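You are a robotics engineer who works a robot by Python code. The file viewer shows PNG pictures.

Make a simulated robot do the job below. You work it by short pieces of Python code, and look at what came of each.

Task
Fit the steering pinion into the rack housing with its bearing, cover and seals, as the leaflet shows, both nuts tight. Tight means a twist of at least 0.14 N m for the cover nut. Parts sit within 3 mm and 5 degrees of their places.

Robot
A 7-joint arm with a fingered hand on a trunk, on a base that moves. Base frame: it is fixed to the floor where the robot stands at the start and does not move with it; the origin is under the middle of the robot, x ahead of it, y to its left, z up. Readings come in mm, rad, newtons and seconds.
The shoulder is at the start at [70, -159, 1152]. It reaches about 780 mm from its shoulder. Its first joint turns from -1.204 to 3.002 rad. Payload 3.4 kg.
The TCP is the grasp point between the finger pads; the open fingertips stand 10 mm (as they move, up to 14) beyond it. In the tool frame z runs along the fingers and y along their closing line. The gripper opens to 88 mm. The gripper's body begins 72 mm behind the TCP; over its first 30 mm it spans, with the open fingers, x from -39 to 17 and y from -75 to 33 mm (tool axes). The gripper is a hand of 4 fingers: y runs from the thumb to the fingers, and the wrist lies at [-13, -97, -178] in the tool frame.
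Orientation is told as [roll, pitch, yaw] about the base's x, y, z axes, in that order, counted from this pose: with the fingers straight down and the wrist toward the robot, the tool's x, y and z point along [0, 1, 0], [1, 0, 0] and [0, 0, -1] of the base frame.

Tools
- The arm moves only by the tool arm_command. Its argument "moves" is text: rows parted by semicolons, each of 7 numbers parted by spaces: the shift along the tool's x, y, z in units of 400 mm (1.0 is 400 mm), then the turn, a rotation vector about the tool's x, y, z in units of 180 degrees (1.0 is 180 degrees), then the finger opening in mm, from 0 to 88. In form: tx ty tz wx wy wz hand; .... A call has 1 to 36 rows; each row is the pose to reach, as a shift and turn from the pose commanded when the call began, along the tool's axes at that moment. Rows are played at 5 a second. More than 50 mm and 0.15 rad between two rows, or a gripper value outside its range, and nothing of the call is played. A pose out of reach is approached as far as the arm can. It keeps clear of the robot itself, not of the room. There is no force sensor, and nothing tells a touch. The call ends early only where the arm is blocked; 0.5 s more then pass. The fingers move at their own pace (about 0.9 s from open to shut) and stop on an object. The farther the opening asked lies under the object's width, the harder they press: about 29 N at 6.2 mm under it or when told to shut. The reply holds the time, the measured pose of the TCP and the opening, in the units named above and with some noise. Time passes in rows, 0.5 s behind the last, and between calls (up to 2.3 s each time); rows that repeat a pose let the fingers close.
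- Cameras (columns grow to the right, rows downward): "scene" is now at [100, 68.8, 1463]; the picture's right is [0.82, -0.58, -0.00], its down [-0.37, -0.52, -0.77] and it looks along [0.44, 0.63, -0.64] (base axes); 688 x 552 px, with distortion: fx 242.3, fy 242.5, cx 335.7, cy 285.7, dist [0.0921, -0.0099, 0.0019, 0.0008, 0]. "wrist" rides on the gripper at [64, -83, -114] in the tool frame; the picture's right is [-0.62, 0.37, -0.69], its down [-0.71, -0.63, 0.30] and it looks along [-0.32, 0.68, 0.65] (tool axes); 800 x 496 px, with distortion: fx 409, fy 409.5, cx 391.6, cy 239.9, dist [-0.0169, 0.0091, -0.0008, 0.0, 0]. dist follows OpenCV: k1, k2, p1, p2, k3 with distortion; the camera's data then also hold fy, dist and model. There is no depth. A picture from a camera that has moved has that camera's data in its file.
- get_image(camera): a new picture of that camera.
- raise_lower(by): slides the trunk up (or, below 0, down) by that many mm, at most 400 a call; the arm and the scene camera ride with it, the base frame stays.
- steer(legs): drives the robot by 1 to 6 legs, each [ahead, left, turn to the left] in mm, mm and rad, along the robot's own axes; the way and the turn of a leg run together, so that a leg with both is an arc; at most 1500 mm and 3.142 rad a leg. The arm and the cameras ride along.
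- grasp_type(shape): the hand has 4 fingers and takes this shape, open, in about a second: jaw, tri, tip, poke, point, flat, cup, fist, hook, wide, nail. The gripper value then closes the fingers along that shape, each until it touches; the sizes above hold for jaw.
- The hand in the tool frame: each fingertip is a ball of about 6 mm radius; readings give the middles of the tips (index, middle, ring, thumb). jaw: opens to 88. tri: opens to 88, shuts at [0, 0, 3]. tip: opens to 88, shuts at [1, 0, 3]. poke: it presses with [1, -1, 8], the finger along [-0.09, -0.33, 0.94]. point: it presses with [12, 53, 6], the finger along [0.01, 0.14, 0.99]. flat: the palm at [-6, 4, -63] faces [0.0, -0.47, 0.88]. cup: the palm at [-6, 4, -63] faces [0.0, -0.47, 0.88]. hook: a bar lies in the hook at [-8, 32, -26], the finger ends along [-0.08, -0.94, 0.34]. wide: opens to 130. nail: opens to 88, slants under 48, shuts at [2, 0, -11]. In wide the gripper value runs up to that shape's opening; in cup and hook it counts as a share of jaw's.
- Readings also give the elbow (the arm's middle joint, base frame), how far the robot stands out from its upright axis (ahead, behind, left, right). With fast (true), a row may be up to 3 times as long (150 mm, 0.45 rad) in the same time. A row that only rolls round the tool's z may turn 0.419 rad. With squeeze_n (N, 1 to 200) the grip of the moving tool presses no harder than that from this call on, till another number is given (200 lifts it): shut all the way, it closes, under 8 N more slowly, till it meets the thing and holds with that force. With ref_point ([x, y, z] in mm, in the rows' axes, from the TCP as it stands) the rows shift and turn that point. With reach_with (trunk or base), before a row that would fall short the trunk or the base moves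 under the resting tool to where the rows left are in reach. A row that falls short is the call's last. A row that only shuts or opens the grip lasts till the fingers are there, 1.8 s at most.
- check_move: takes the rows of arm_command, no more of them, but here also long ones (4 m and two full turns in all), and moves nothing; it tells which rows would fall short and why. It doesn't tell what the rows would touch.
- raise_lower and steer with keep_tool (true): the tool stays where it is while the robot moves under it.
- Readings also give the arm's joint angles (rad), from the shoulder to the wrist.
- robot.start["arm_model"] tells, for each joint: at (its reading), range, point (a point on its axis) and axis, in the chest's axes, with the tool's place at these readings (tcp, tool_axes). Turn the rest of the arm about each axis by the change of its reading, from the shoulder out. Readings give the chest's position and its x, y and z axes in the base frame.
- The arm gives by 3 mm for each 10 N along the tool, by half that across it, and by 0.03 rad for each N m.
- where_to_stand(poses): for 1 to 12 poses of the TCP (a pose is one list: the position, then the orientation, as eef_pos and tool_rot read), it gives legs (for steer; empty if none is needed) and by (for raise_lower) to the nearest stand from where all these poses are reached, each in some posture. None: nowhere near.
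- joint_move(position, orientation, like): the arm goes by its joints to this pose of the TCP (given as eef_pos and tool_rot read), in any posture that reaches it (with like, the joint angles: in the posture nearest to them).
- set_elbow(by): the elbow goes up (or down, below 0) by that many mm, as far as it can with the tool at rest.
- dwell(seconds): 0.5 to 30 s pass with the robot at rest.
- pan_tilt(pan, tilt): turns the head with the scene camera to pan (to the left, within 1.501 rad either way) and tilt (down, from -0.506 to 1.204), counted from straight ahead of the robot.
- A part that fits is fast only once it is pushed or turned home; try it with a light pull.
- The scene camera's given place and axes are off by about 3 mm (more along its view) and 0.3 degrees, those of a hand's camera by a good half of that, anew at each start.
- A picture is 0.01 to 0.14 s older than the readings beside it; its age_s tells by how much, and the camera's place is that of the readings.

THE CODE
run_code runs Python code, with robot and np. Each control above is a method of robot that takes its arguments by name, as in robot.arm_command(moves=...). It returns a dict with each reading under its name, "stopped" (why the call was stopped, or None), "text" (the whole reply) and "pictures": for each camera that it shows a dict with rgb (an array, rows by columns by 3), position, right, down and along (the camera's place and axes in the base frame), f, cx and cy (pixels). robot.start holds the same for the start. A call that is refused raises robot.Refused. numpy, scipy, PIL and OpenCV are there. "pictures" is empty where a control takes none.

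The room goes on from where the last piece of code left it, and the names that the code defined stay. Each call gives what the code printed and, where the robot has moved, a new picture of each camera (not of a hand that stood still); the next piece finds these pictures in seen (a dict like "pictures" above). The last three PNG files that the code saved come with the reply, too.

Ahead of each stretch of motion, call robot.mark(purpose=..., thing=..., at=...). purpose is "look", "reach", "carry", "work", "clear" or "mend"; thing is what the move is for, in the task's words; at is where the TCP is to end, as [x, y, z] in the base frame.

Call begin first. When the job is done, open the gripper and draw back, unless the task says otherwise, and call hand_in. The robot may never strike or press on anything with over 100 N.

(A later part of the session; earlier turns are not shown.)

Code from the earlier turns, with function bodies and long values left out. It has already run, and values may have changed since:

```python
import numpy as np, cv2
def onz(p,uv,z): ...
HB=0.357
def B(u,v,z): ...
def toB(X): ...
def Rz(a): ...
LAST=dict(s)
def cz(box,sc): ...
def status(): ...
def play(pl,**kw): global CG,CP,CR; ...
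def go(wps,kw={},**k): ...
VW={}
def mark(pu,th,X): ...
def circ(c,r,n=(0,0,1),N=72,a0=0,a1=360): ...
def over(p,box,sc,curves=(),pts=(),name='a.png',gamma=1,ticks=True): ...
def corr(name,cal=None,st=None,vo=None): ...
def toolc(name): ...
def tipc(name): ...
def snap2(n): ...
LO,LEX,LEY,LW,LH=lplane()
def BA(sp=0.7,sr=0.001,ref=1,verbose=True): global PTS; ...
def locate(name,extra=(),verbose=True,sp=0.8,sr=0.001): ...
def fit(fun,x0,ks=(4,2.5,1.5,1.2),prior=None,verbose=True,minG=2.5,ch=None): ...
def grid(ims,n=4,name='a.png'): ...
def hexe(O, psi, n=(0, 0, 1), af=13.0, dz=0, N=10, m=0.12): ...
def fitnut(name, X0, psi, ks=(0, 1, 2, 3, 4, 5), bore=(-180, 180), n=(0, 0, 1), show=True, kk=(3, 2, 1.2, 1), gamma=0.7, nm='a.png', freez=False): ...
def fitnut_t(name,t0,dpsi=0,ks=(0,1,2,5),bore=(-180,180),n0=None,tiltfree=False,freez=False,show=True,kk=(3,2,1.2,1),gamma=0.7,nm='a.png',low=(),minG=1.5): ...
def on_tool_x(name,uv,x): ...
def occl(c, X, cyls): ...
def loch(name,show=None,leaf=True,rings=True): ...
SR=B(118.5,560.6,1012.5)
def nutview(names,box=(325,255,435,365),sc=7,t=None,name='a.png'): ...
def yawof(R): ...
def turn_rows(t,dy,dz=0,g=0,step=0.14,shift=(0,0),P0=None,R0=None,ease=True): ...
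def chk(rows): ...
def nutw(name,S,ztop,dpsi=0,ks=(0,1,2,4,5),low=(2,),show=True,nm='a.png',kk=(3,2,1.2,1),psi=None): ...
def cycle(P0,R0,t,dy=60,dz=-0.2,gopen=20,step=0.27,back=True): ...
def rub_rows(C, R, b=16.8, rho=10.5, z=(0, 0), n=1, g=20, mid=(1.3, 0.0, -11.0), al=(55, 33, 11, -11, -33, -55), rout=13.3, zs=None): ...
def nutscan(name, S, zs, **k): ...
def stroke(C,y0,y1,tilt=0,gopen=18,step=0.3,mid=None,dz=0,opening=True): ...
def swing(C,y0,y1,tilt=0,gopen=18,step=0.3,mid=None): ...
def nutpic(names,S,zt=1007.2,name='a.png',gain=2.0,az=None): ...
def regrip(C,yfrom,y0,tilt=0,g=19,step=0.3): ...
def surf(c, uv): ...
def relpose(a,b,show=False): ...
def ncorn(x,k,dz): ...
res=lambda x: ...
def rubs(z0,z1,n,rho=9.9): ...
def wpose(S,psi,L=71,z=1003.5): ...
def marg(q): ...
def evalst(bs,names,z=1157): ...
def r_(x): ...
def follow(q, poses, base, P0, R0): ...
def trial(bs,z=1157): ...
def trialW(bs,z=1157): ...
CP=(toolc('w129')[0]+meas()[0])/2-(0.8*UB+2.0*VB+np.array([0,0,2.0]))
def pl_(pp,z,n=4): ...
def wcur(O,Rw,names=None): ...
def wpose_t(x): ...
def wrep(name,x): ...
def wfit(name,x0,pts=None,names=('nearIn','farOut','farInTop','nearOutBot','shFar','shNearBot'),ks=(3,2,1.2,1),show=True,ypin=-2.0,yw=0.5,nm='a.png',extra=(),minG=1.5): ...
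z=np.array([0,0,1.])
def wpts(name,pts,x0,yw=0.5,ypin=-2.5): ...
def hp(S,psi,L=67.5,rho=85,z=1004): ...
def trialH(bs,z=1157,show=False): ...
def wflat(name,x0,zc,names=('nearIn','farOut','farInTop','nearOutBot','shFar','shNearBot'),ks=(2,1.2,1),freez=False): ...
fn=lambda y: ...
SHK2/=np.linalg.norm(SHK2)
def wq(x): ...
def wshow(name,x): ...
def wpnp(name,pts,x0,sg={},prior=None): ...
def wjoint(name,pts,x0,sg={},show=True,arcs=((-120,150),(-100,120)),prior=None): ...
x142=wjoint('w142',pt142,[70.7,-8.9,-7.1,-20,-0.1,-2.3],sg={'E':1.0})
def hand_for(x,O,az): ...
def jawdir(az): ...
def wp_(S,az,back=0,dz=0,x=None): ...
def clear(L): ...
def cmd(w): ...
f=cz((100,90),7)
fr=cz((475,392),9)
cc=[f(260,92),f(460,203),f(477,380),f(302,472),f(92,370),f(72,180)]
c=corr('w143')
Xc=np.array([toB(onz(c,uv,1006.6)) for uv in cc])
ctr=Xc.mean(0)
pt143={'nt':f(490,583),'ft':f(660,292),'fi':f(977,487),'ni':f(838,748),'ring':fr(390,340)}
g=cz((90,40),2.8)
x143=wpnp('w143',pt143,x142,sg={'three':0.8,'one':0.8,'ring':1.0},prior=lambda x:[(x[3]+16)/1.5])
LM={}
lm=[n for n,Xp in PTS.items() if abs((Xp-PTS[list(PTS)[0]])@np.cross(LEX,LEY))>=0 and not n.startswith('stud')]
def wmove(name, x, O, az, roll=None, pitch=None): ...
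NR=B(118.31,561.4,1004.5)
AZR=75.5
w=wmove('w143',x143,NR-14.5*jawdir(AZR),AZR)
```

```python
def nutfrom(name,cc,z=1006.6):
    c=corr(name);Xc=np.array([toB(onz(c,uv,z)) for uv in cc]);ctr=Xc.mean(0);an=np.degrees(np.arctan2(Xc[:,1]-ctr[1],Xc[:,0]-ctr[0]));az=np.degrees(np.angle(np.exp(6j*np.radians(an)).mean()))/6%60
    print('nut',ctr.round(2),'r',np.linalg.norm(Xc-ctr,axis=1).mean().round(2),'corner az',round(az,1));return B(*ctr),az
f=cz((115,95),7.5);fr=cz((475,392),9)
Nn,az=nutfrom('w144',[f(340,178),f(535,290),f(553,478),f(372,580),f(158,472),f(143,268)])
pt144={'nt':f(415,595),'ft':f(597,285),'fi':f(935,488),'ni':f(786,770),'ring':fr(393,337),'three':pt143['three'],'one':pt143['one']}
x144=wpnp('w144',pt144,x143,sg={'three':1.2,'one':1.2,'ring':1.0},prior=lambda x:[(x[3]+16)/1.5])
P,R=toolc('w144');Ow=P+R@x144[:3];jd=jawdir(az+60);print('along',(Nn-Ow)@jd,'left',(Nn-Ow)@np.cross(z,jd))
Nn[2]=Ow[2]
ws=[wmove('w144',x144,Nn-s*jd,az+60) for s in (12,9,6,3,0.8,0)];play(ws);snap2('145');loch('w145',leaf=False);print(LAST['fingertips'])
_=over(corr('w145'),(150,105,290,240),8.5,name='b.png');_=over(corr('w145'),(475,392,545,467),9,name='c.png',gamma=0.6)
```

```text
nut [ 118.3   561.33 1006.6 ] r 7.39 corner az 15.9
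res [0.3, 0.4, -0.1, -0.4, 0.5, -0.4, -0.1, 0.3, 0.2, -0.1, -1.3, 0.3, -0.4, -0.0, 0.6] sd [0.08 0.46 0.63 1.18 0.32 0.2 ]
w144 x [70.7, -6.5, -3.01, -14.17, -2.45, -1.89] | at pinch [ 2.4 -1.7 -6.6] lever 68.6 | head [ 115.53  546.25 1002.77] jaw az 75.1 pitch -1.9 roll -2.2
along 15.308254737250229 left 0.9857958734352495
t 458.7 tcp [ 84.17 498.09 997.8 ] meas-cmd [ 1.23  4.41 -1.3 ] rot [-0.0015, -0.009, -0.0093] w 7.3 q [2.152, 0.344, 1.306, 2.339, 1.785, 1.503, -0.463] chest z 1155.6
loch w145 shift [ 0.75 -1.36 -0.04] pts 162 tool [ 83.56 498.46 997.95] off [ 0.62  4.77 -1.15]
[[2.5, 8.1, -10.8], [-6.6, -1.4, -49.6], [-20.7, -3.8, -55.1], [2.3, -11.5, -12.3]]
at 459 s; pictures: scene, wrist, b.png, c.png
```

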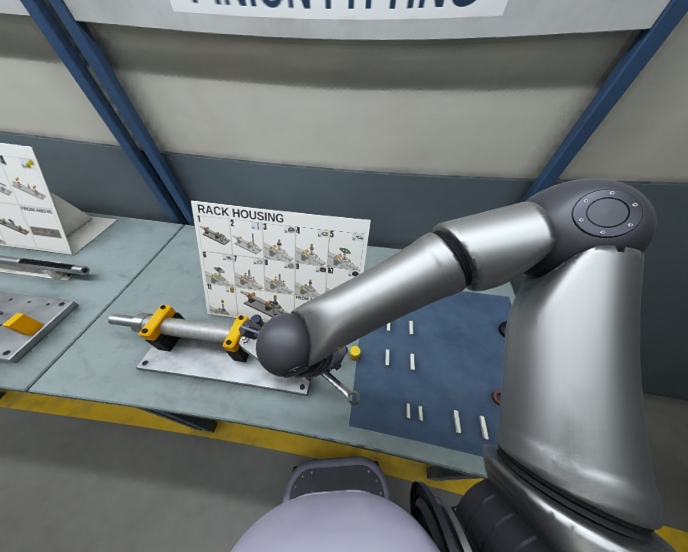

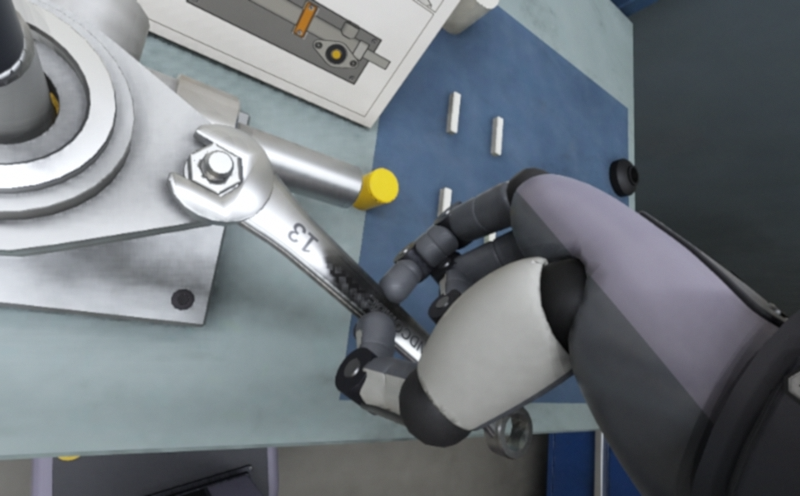

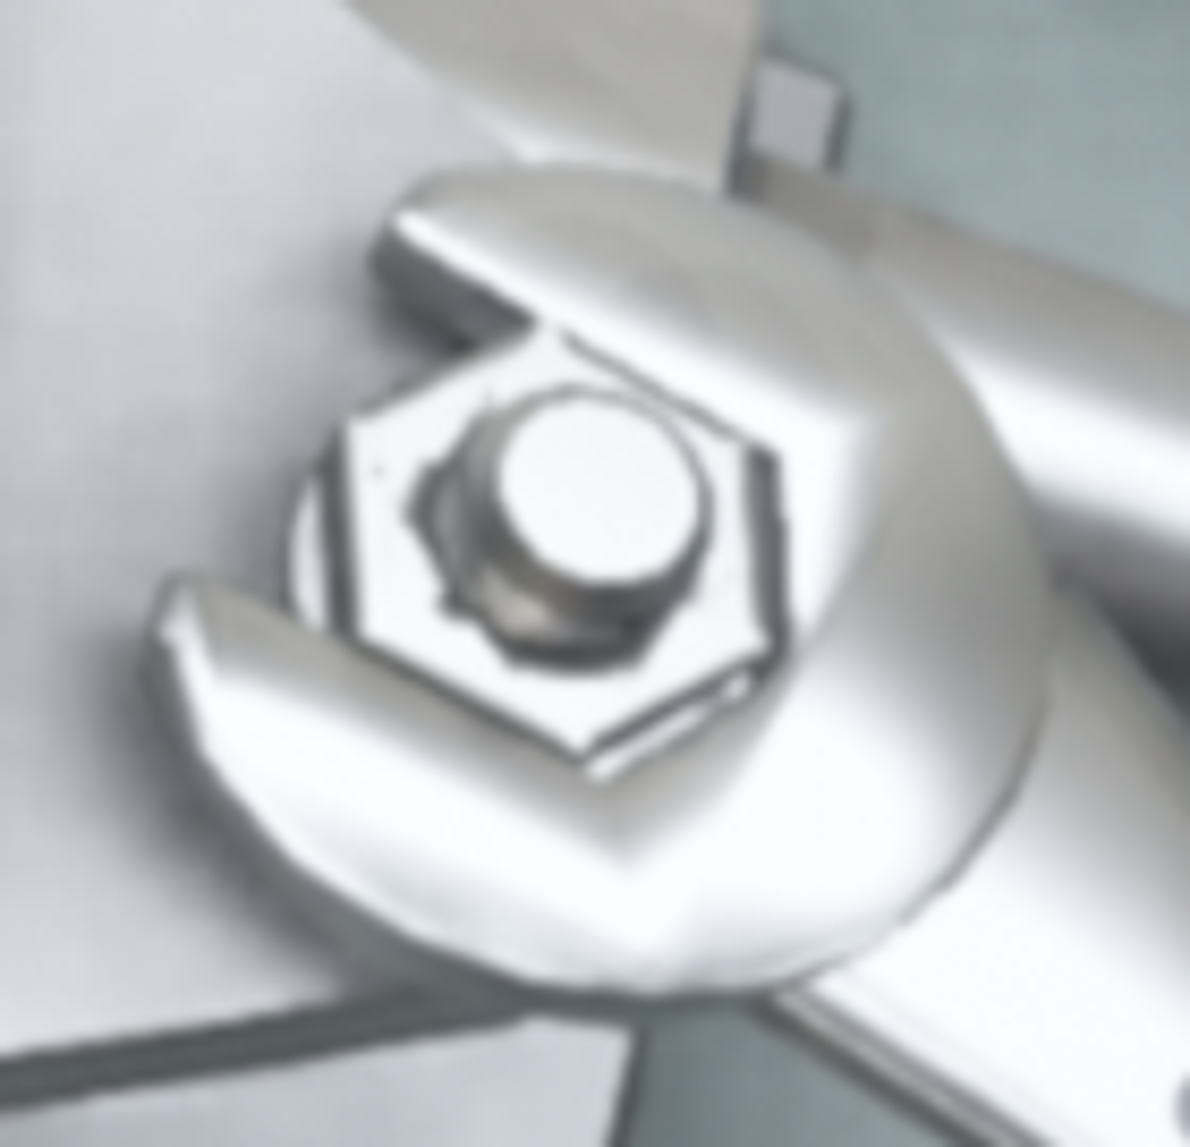

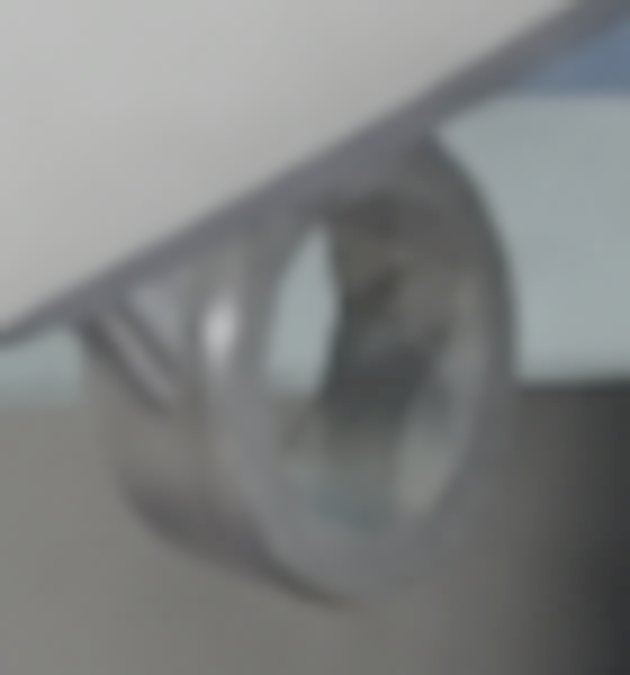

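```python
f=cz((150,105),8.5);fr=cz((475,392),9)
Nn,az145=nutfrom('w145',[f(548,320),f(752,440),f(772,645),f(582,752),f(358,632),f(343,425)])
pt145={'nt':f(180,572),'ft':f(396,218),'fi':f(780,447),'ni':f(598,778),'ring':fr(376,347)}
x145=wpnp('w145',pt145,x144,sg={'ring':1.0},prior=lambda x:[(x[3]+16)/1.5,((lambda t,Q:(t+Q@SHK2*(2.4-t[0])/(Q@SHK2)[0])[1])(*wq(x))+2.3)/0.4])
P,R=toolc('w145');TNUT=R.T@(np.r_[Nn[:2],1003.8]-P);print(TNUT)
def nutfit2(name,N0,az0,z=1006.6):
    c=corr(name);fn=lambda y:[(c,e,0) for e in hexe(B(y[0],y[1],z),y[2]+30,af=y[3],N=12)]
    return fit(fn,[*toB(N0)[:2],az0,12.7],ks=(1.5,1,1),minG=2,verbose=False)
def shift(a,b,box):
    A=cv2.cvtColor(VW[a]['rgb'],cv2.COLOR_RGB2GRAY).astype(np.float32);Bm=cv2.cvtColor(VW[b]['rgb'],cv2.COLOR_RGB2GRAY).astype(np.float32);x0,y0,x1,y1=box
    T=A[y0:y1,x0:x1];Wp=np.array([[1,0,x0],[0,1,y0]],np.float32)
    try: cc,Wp=cv2.findTransformECC(T,Bm,Wp,cv2.MOTION_TRANSLATION,(3,100,1e-5),None,1)
    except Exception: return np.array([np.nan]*3)
    return np.array([Wp[0,2]-x0,Wp[1,2]-y0,cc]).round(2)
def report(a,b):
    Pa,Ra=toolc(a);Pb,Rb=toolc(b);cp=VW[b]['CP']-VW[a]['CP'];tg=cp.copy();tg[2]=0;tg/=max(np.linalg.norm(tg),1e-6)
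    print('cmd travel %.2f real %.2f meas %.2f'%(cp@tg,(Pb-Pa)@tg,(np.array(VW[b]['rd']['eef_pos'])-VW[a]['rd']['eef_pos'])@tg),'| index px',shift(a,b,(388,232,445,285)),'thumb',shift(a,b,(340,325,392,385)),'text',shift(a,b,(282,218,320,254)),VW[b]['rd']['fingertips'][0],VW[b]['rd']['fingertips'][3])
print(nutfit2('w145',Nn,az145))
play(turn_rows(TNUT,-5.5,step=0.025));snap2('146');loch('w146',leaf=False);print(nutfit2('w146',Nn,az145));report('w145','w146')
grid([over(corr(k_),(160,115,280,230),6.2,name=None) for k_ in ('w145','w146')],2)
```

```text
nut [ 118.38  561.19 1006.6 ] r 7.52 corner az 16.1
res [0.3, 0.3, -0.5, -0.5, -0.0, 0.3, 0.1, -0.1, -0.0, 0.4, 0.1, 0.4] sd [0.09 0.45 0.63 1.17 0.33 0.21]
w145 x [70.86, -6.33, -3.96, -15.62, -1.7, -1.49] | at pinch [ 2.4 -2.  -6.7] lever 68.7 | head [ 118.39  560.42 1002.92] jaw az 75.6 pitch -1.7 roll -0.5
[71.5  -6.99 -4.69]
[118.32 561.4   15.45  12.68]
t 460.2 tcp [ 78.42 501.84 998.4 ] meas-cmd [ 1.36  4.58 -0.7 ] rot [0.0025, -0.0093, -0.0087] w 7.3 q [2.142, 0.312, 1.321, 2.321, 1.822, 1.518, -0.356] chest z 1155.4
loch w146 shift [-0.02 -1.34 -0.82] pts 172 tool [ 78.15 502.63 998.18] off [ 1.09  5.38 -0.92]
[118.27 561.41  11.84  12.65]
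cmd travel 6.88 real 6.80 meas 6.86 | index px [-0.01 -0.15  0.99] thumb [0.85 0.21 0.95] text [1.42 1.05 0.95] [2.5, 8.1, -10.8] [2.3, -11.5, -12.3]
at 460 s; pictures: scene, wrist, a.png
```

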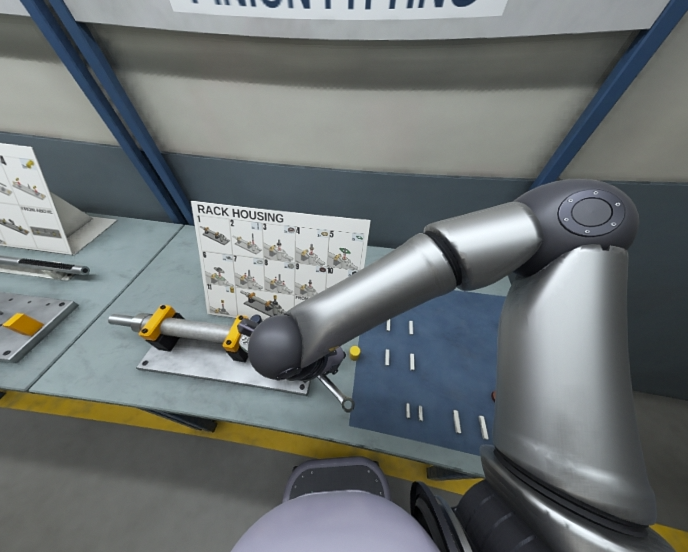

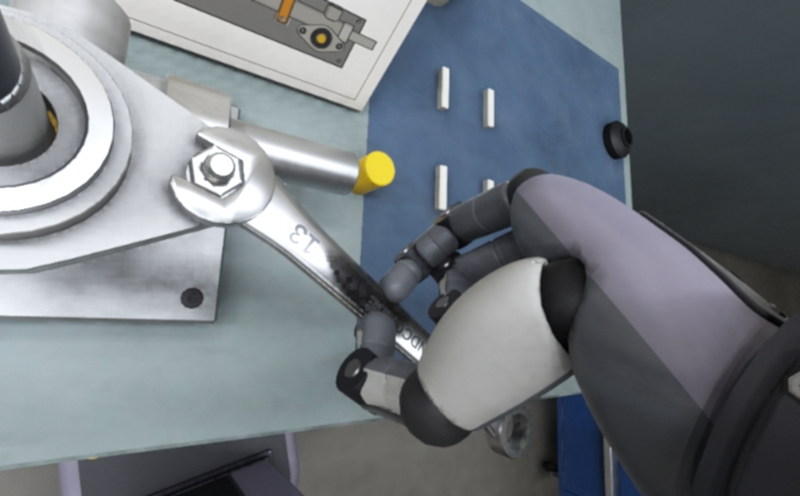

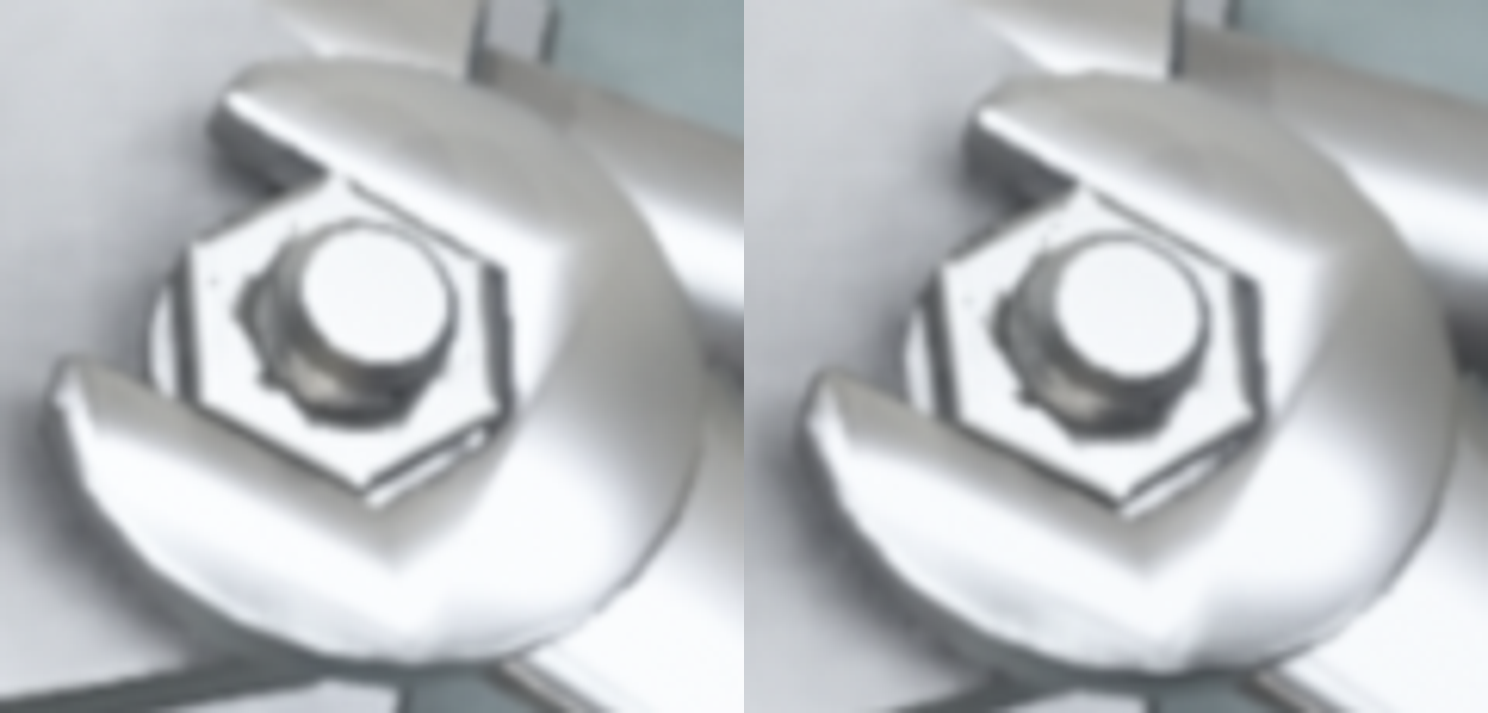

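```python
def step_turn(dy,a,b,az0,N0,st=0.035,box=(160,115,280,230)):
    play(turn_rows(TNUT,dy,step=st));snap2(b);loch('w'+b,leaf=False);y=nutfit2('w'+b,N0,az0);print('nut',y.round(2));report('w'+a,'w'+b)
    grid([over(corr(k_),box,6.2,name=None) for k_ in ('w'+a,'w'+b)],2);return y
y=step_turn(-6,'146','147',6.5,Nn)
```

```text
t 462.0 tcp [ 74.03 507.53 998.3 ] meas-cmd [ 2.97  5.75 -0.8 ] rot [0.0037, -0.0094, -0.0065] w 4.2 q [2.145, 0.278, 1.325, 2.3, 1.866, 1.517, -0.251] chest z 1155.7
loch w147 shift [ 0.57 -0.33 -0.36] pts 173 tool [ 73.15 507.75 997.85] off [ 2.09  5.97 -1.25]
nut [118.32 561.39   6.15  12.67]
cmd travel 7.51 real 7.08 meas 6.93 | index px [-2.69  2.54  0.95] thumb [  5.32 -10.38   0.94] text [2.27 2.6  0.91] [3.2, 7.0, -10.0] [1.5, -8.0, -13.5]
at 462 s; pictures: scene, wrist, a.png
```

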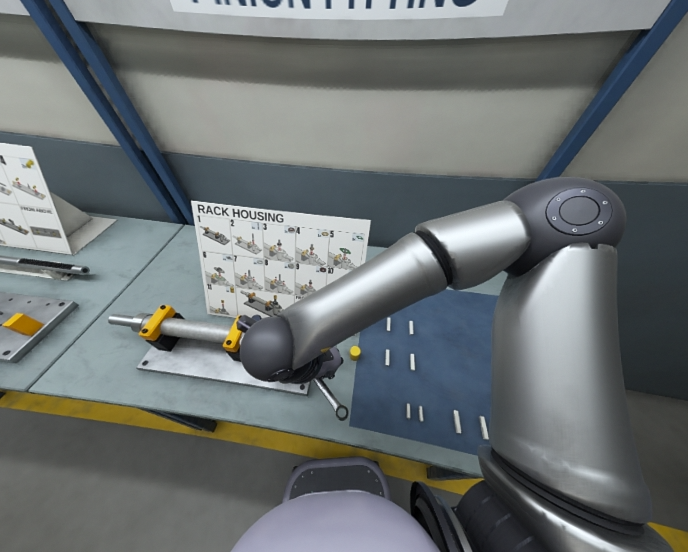

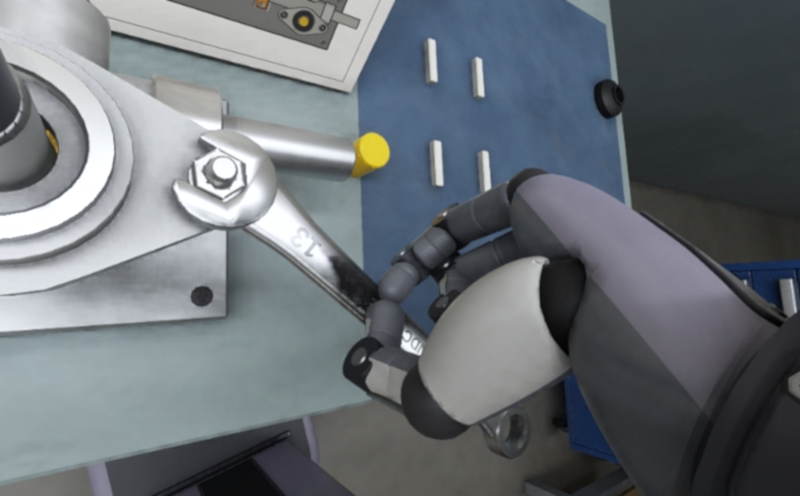

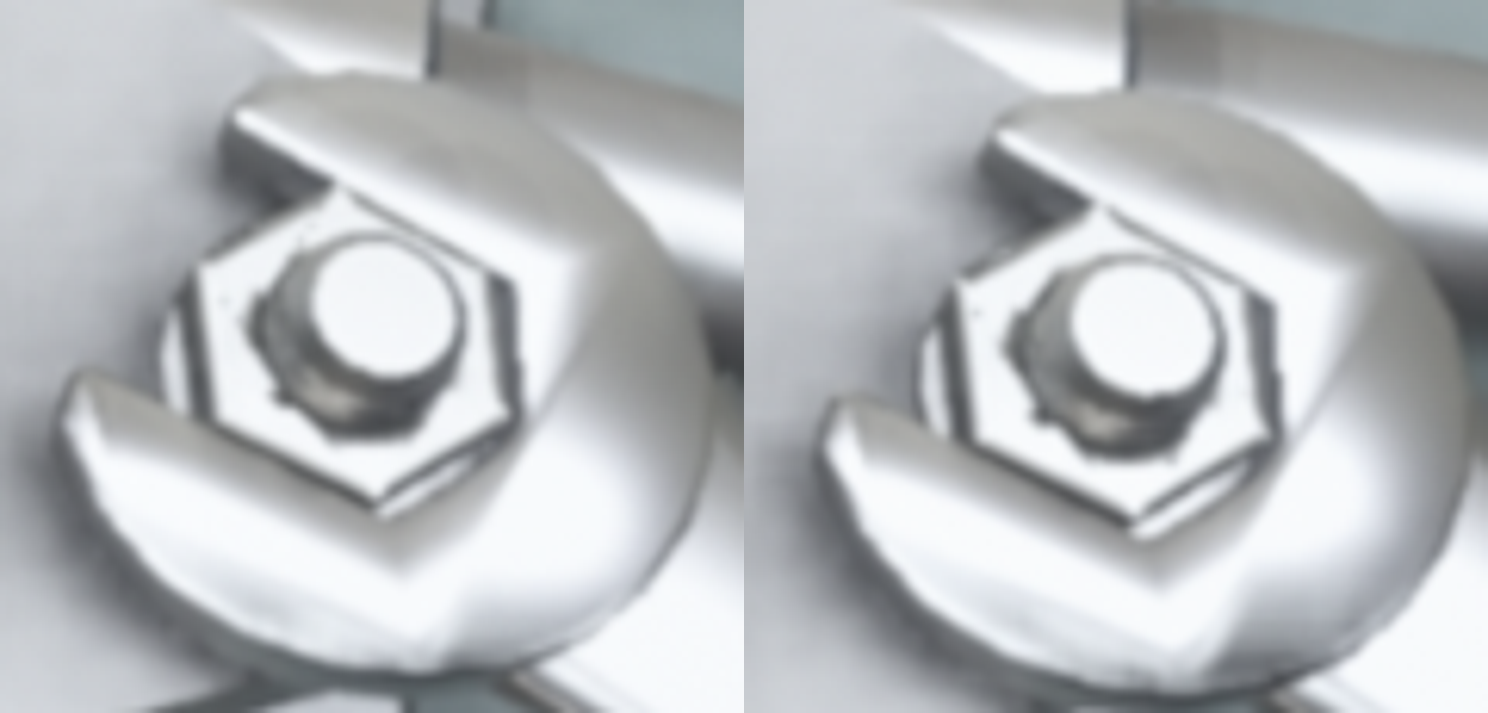

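```python
ims=[]
for k_ in ('w146','w147'):
    im=over(corr(k_),(330,255,440,375),6.5,tipc(k_),name=None,gamma=0.6);ims.append(im)
grid(ims,2,'a.png')
_=over(corr('w147'),(155,115,345,285),7,name='b.png');_=over(corr('w147'),(470,392,545,467),9,name='c.png',gamma=0.6)
print(LAST['text'])
```

```text
t: 462.0
eef_pos: [403.8, 562.9, 998.3]
tool_rot: [-0.001, 0.283, -0.423]
gripper_width: 4.2
shape: nail
fingertips: [[3.2, 7.0, -10.0], [-6.6, -1.4, -49.6], [-20.7, -3.8, -55.1], [1.5, -8.0, -13.5]]
joint angles: [2.145, 0.278, 1.325, 2.3, 1.866, 1.517, -0.251]
elbow: [549.3, 373.9, 1299.0]
joints allow a turn about the tool's z of: [3.84, -0.524]
trunk travel left (down, up): [-779.0, 61.0]
robot x, y, heading: [183.7, 380.9, 0.579]
stands out: [378.0, 249.0, 258.0, 279.0]
chest position: [180.9, 382.7, 1155.7]
chest axes: [[0.8397, 0.5431, -0.0007], [-0.5431, 0.8397, 0.0005], [0.0009, -0.0001, 1.0]]
head pan, tilt: [-0.049, 0.901]
at 462 s; pictures: a.png, b.png, c.png
```

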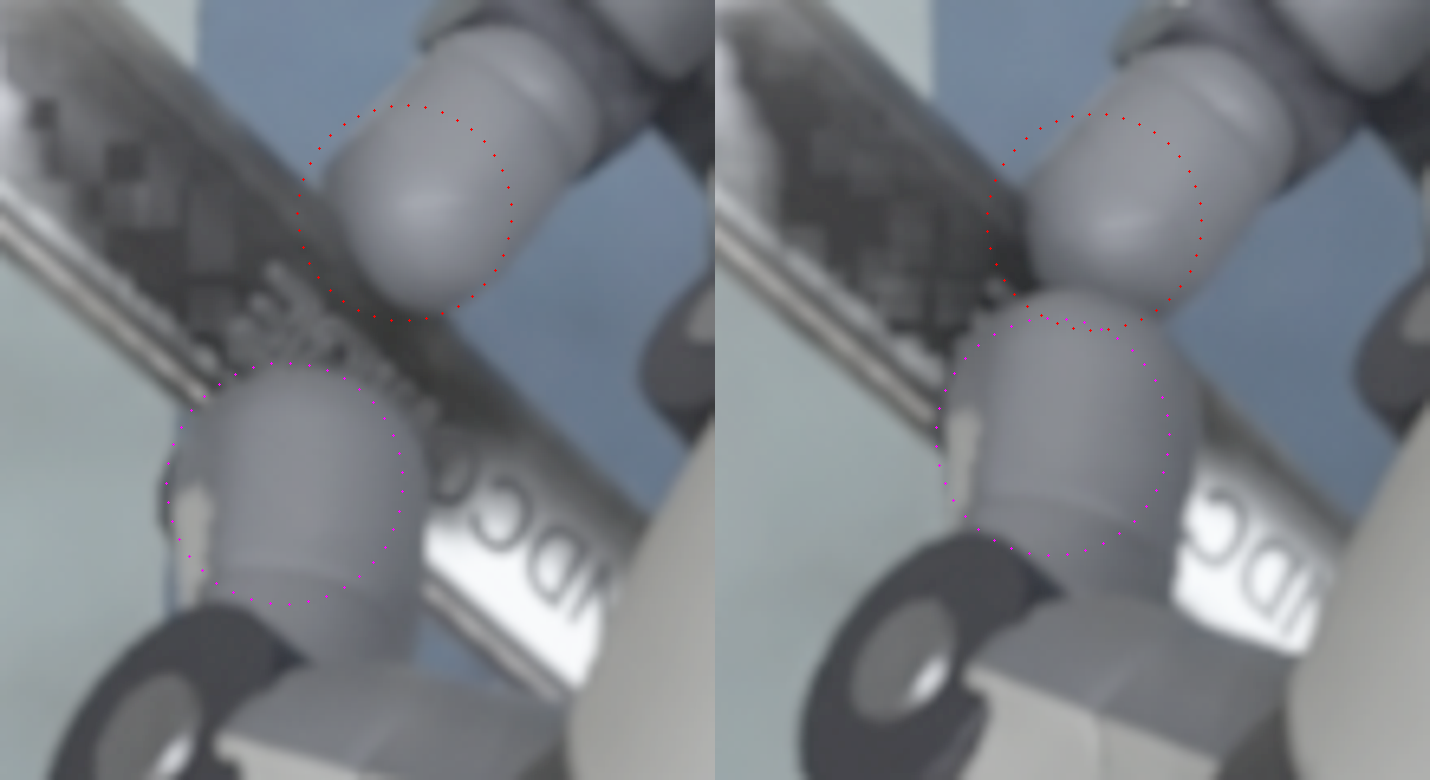

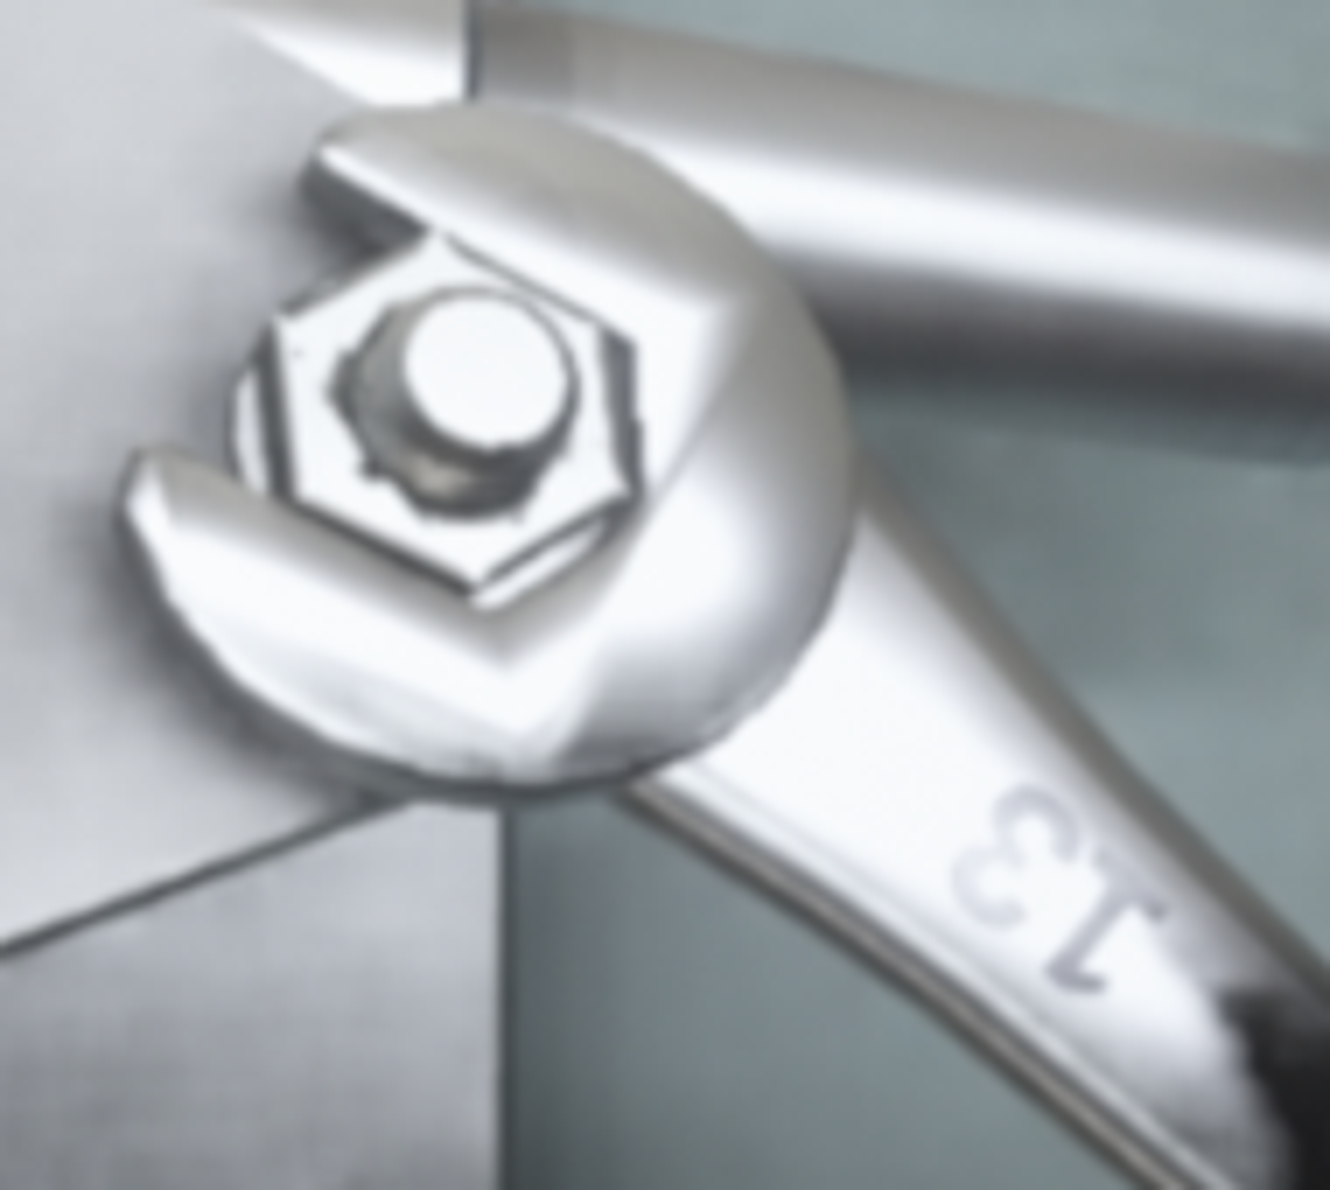

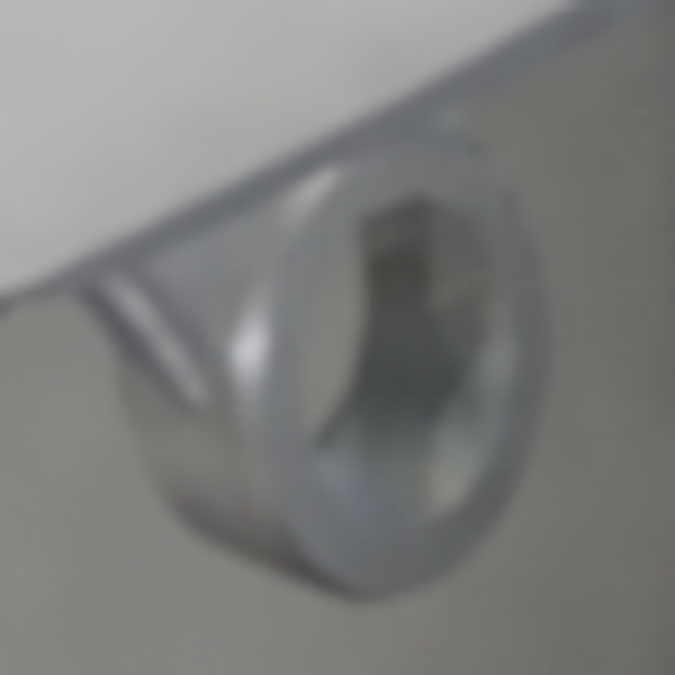

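```python
snap2('148');report('w147','w148') if False else print(shift('w147','w148',(388,232,445,285)),shift('w147','w148',(340,325,392,385)),shift('w147','w148',(282,218,320,254)))
y=step_turn(-2.5,'147','149',4,Nn,st=0.018)
ims=[over(corr(k_),(330,255,440,375),6.5,tipc(k_),name=None,gamma=0.6) for k_ in ('w147','w149')];grid(ims,2,'b.png')
```

```text
[-0. -0.  1.] [-0.   -0.01  1.  ] [0.02 0.01 1.  ]
t 463.2 tcp [ 70.68 509.42 996.5 ] meas-cmd [ 1.98  5.58 -2.6 ] rot [-0.0027, -0.0088, -0.0052] w 3.6 q [2.145, 0.257, 1.323, 2.285, 1.887, 1.52, -0.209] chest z 1155.7
loch w149 shift [ 0.08 -0.36 -0.68] pts 172 tool [ 71.03 509.41 997.17] off [ 2.32  5.57 -1.94]
nut [118.33 561.35   4.03  12.66]
cmd travel 3.13 real 2.68 meas 3.77 | index px [-0.12  0.02  0.99] thumb [ 1.05 -1.31  0.99] text [-0.01  0.25  0.93] [3.1, 5.7, -10.1] [1.5, -8.0, -13.5]
at 463 s; pictures: scene, wrist, a.png, b.png
```

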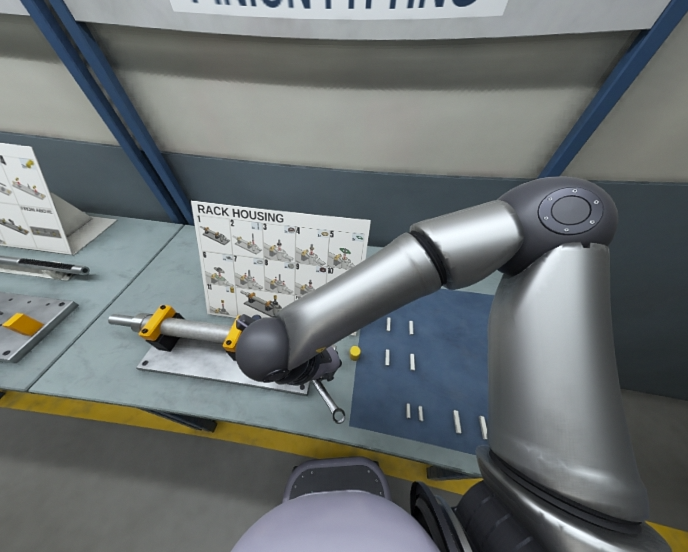

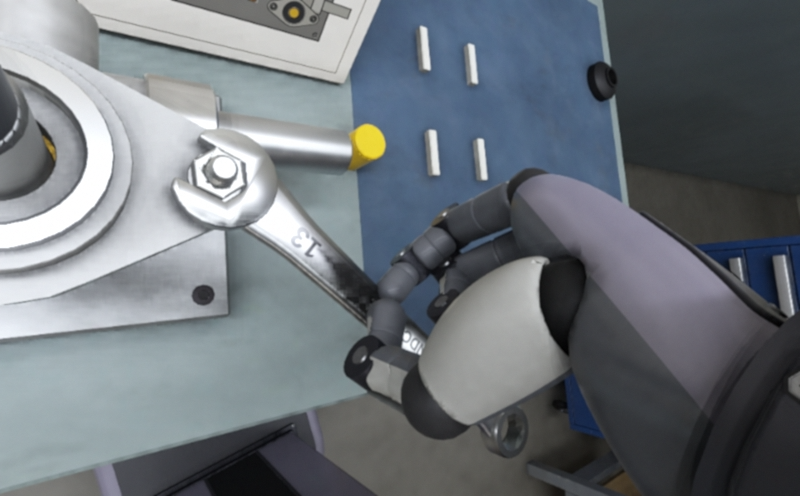

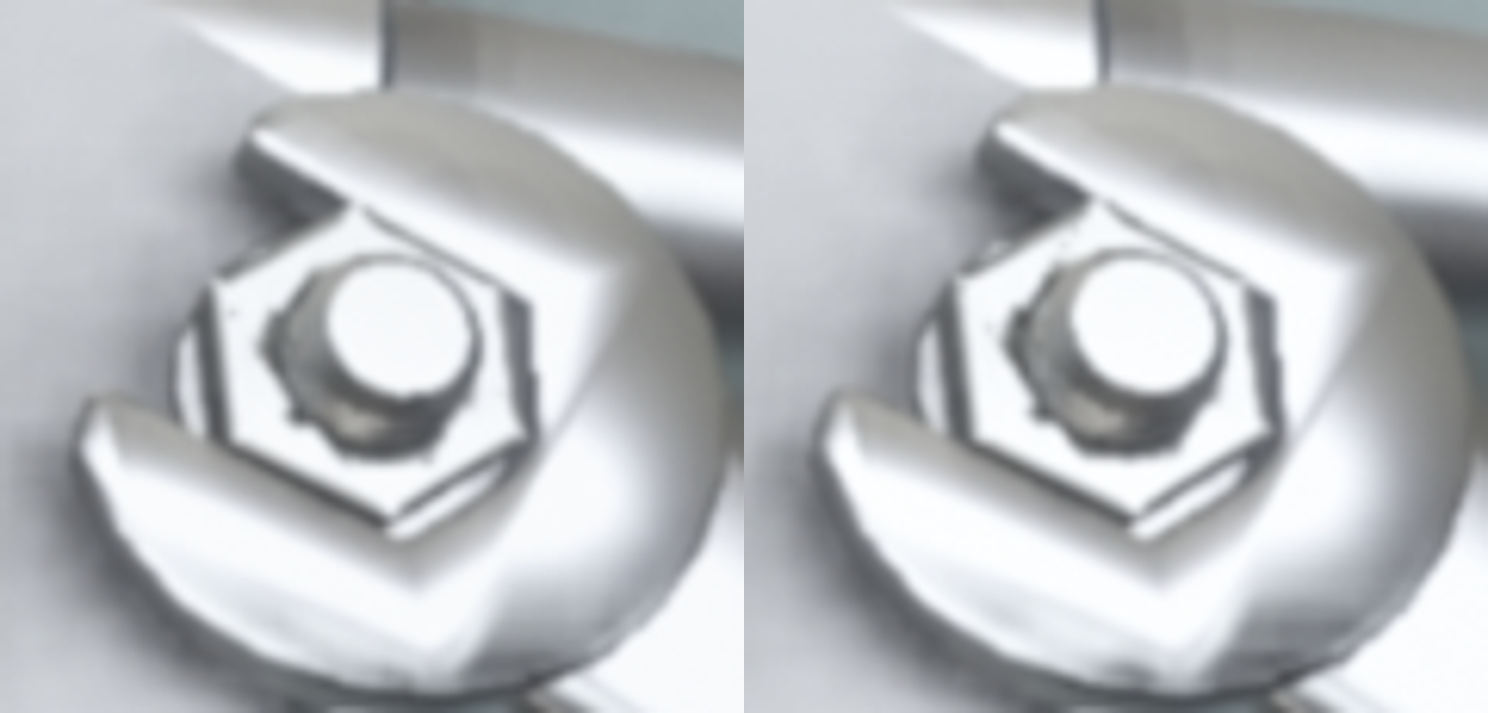

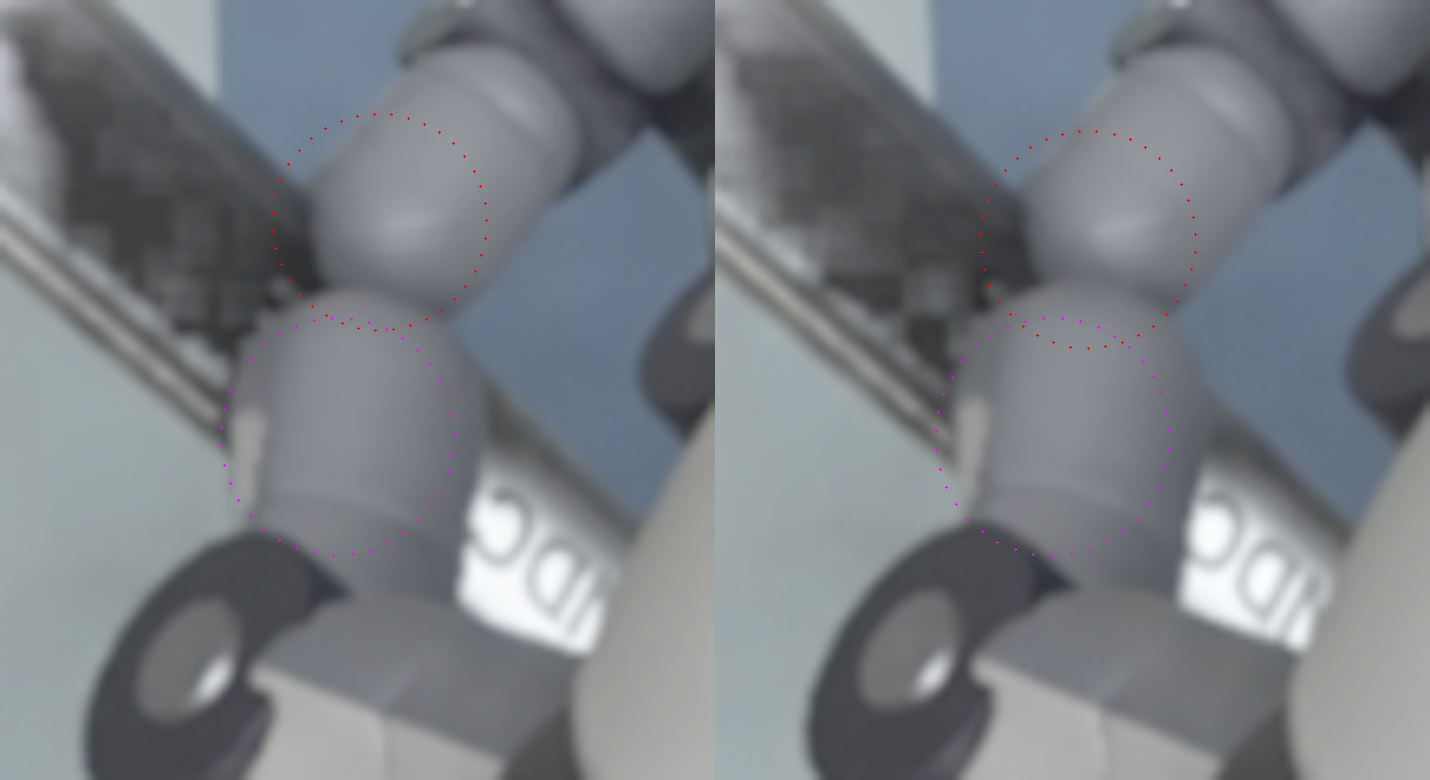

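```python
y=step_turn(-4,'149','150',0.5,Nn,st=0.022)
ims=[over(corr(k_),(330,255,440,375),6.5,tipc(k_),name=None,gamma=0.6) for k_ in ('w149','w150')];grid(ims,2,'b.png')
```

```text
t 464.5 tcp [ 67.4  514.06 996.9 ] meas-cmd [ 2.26  6.71 -2.2 ] rot [0.0001, -0.0141, -0.0071] w 3.6 q [2.149, 0.229, 1.328, 2.269, 1.918, 1.518, -0.138] chest z 1155.7
loch w150 shift [-1.07  0.03 -1.51] pts 172 tool [ 66.94 513.43 997.13] off [ 1.81  6.08 -1.97]
nut [118.36 561.33  -0.65  12.7 ]
cmd travel 5.01 real 5.74 meas 5.60 | index px [-0.03  0.05  1.  ] thumb [ 0.02 -0.09  1.  ] text [ 0.55 -1.2   0.97] [3.1, 5.7, -10.1] [1.5, -8.0, -13.5]
at 464 s; pictures: scene, wrist, a.png, b.png
```

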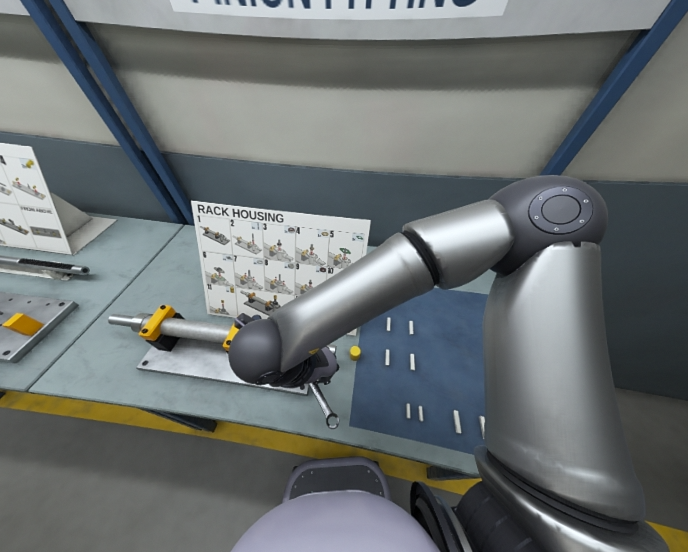

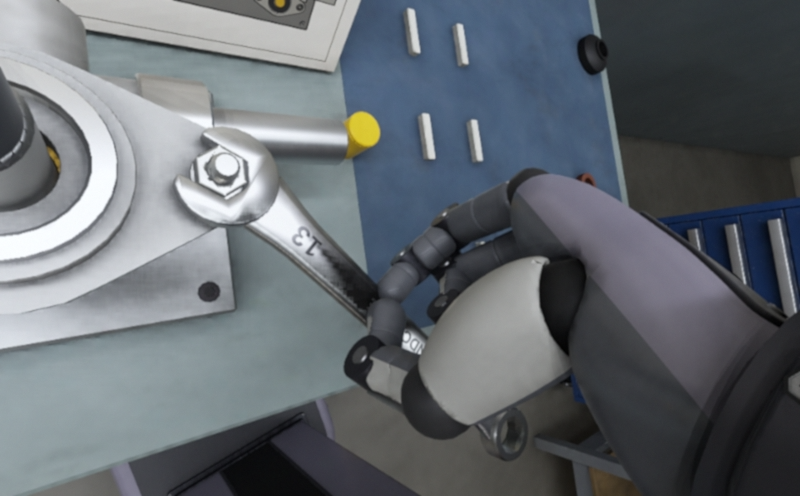

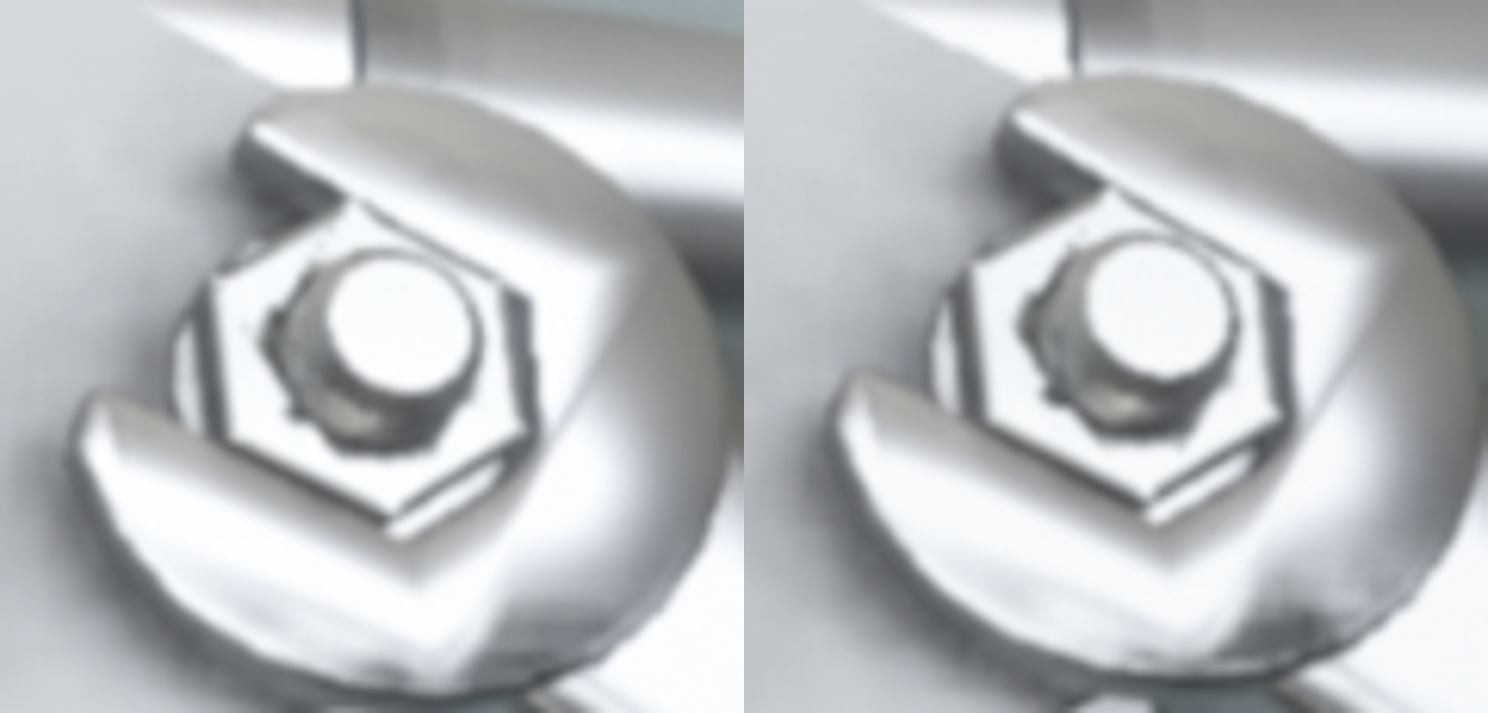

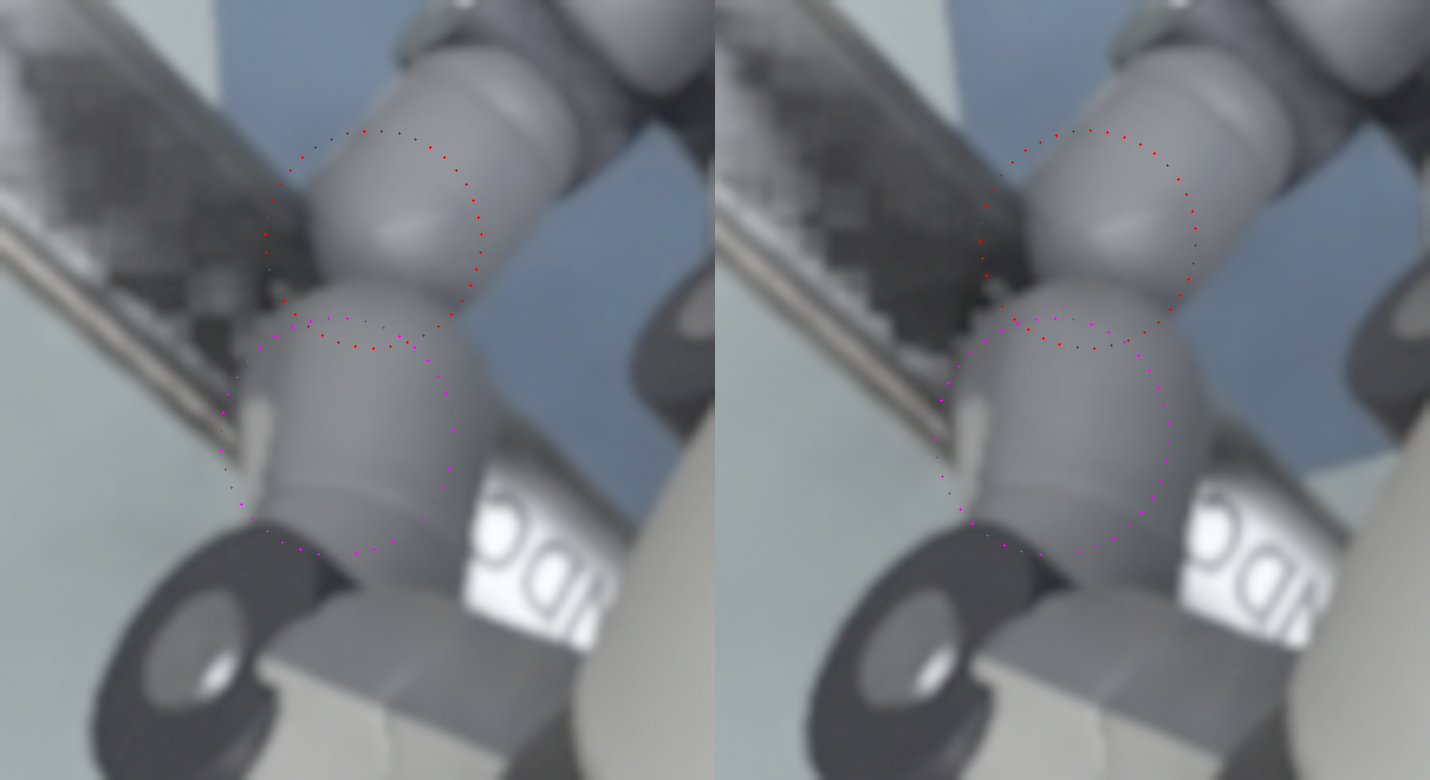

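```python
import inspect
status()
```

```text
t 464.5 tcp [ 67.4  514.06 996.9 ] meas-cmd [ 2.26  6.71 -2.2 ] rot [0.0001, -0.0141, -0.0071] w 3.6 q [2.149, 0.229, 1.328, 2.269, 1.918, 1.518, -0.138] chest z 1155.7
at 464 s; pictures: none, as the robot has not moved
```

```python
from PIL import Image
Image.fromarray(VW['w150']['rgb']).resize((1600,992),Image.LANCZOS).save('a.png')
Image.fromarray(VW['s150']['rgb']).resize((1376,1104),Image.LANCZOS).save('b.png')
print(TNUT,toB(Nn))
```

```text
[71.5  -6.99 -4.69] [ 118.38  561.19 1006.6 ]
at 464 s; pictures: a.png, b.png
```

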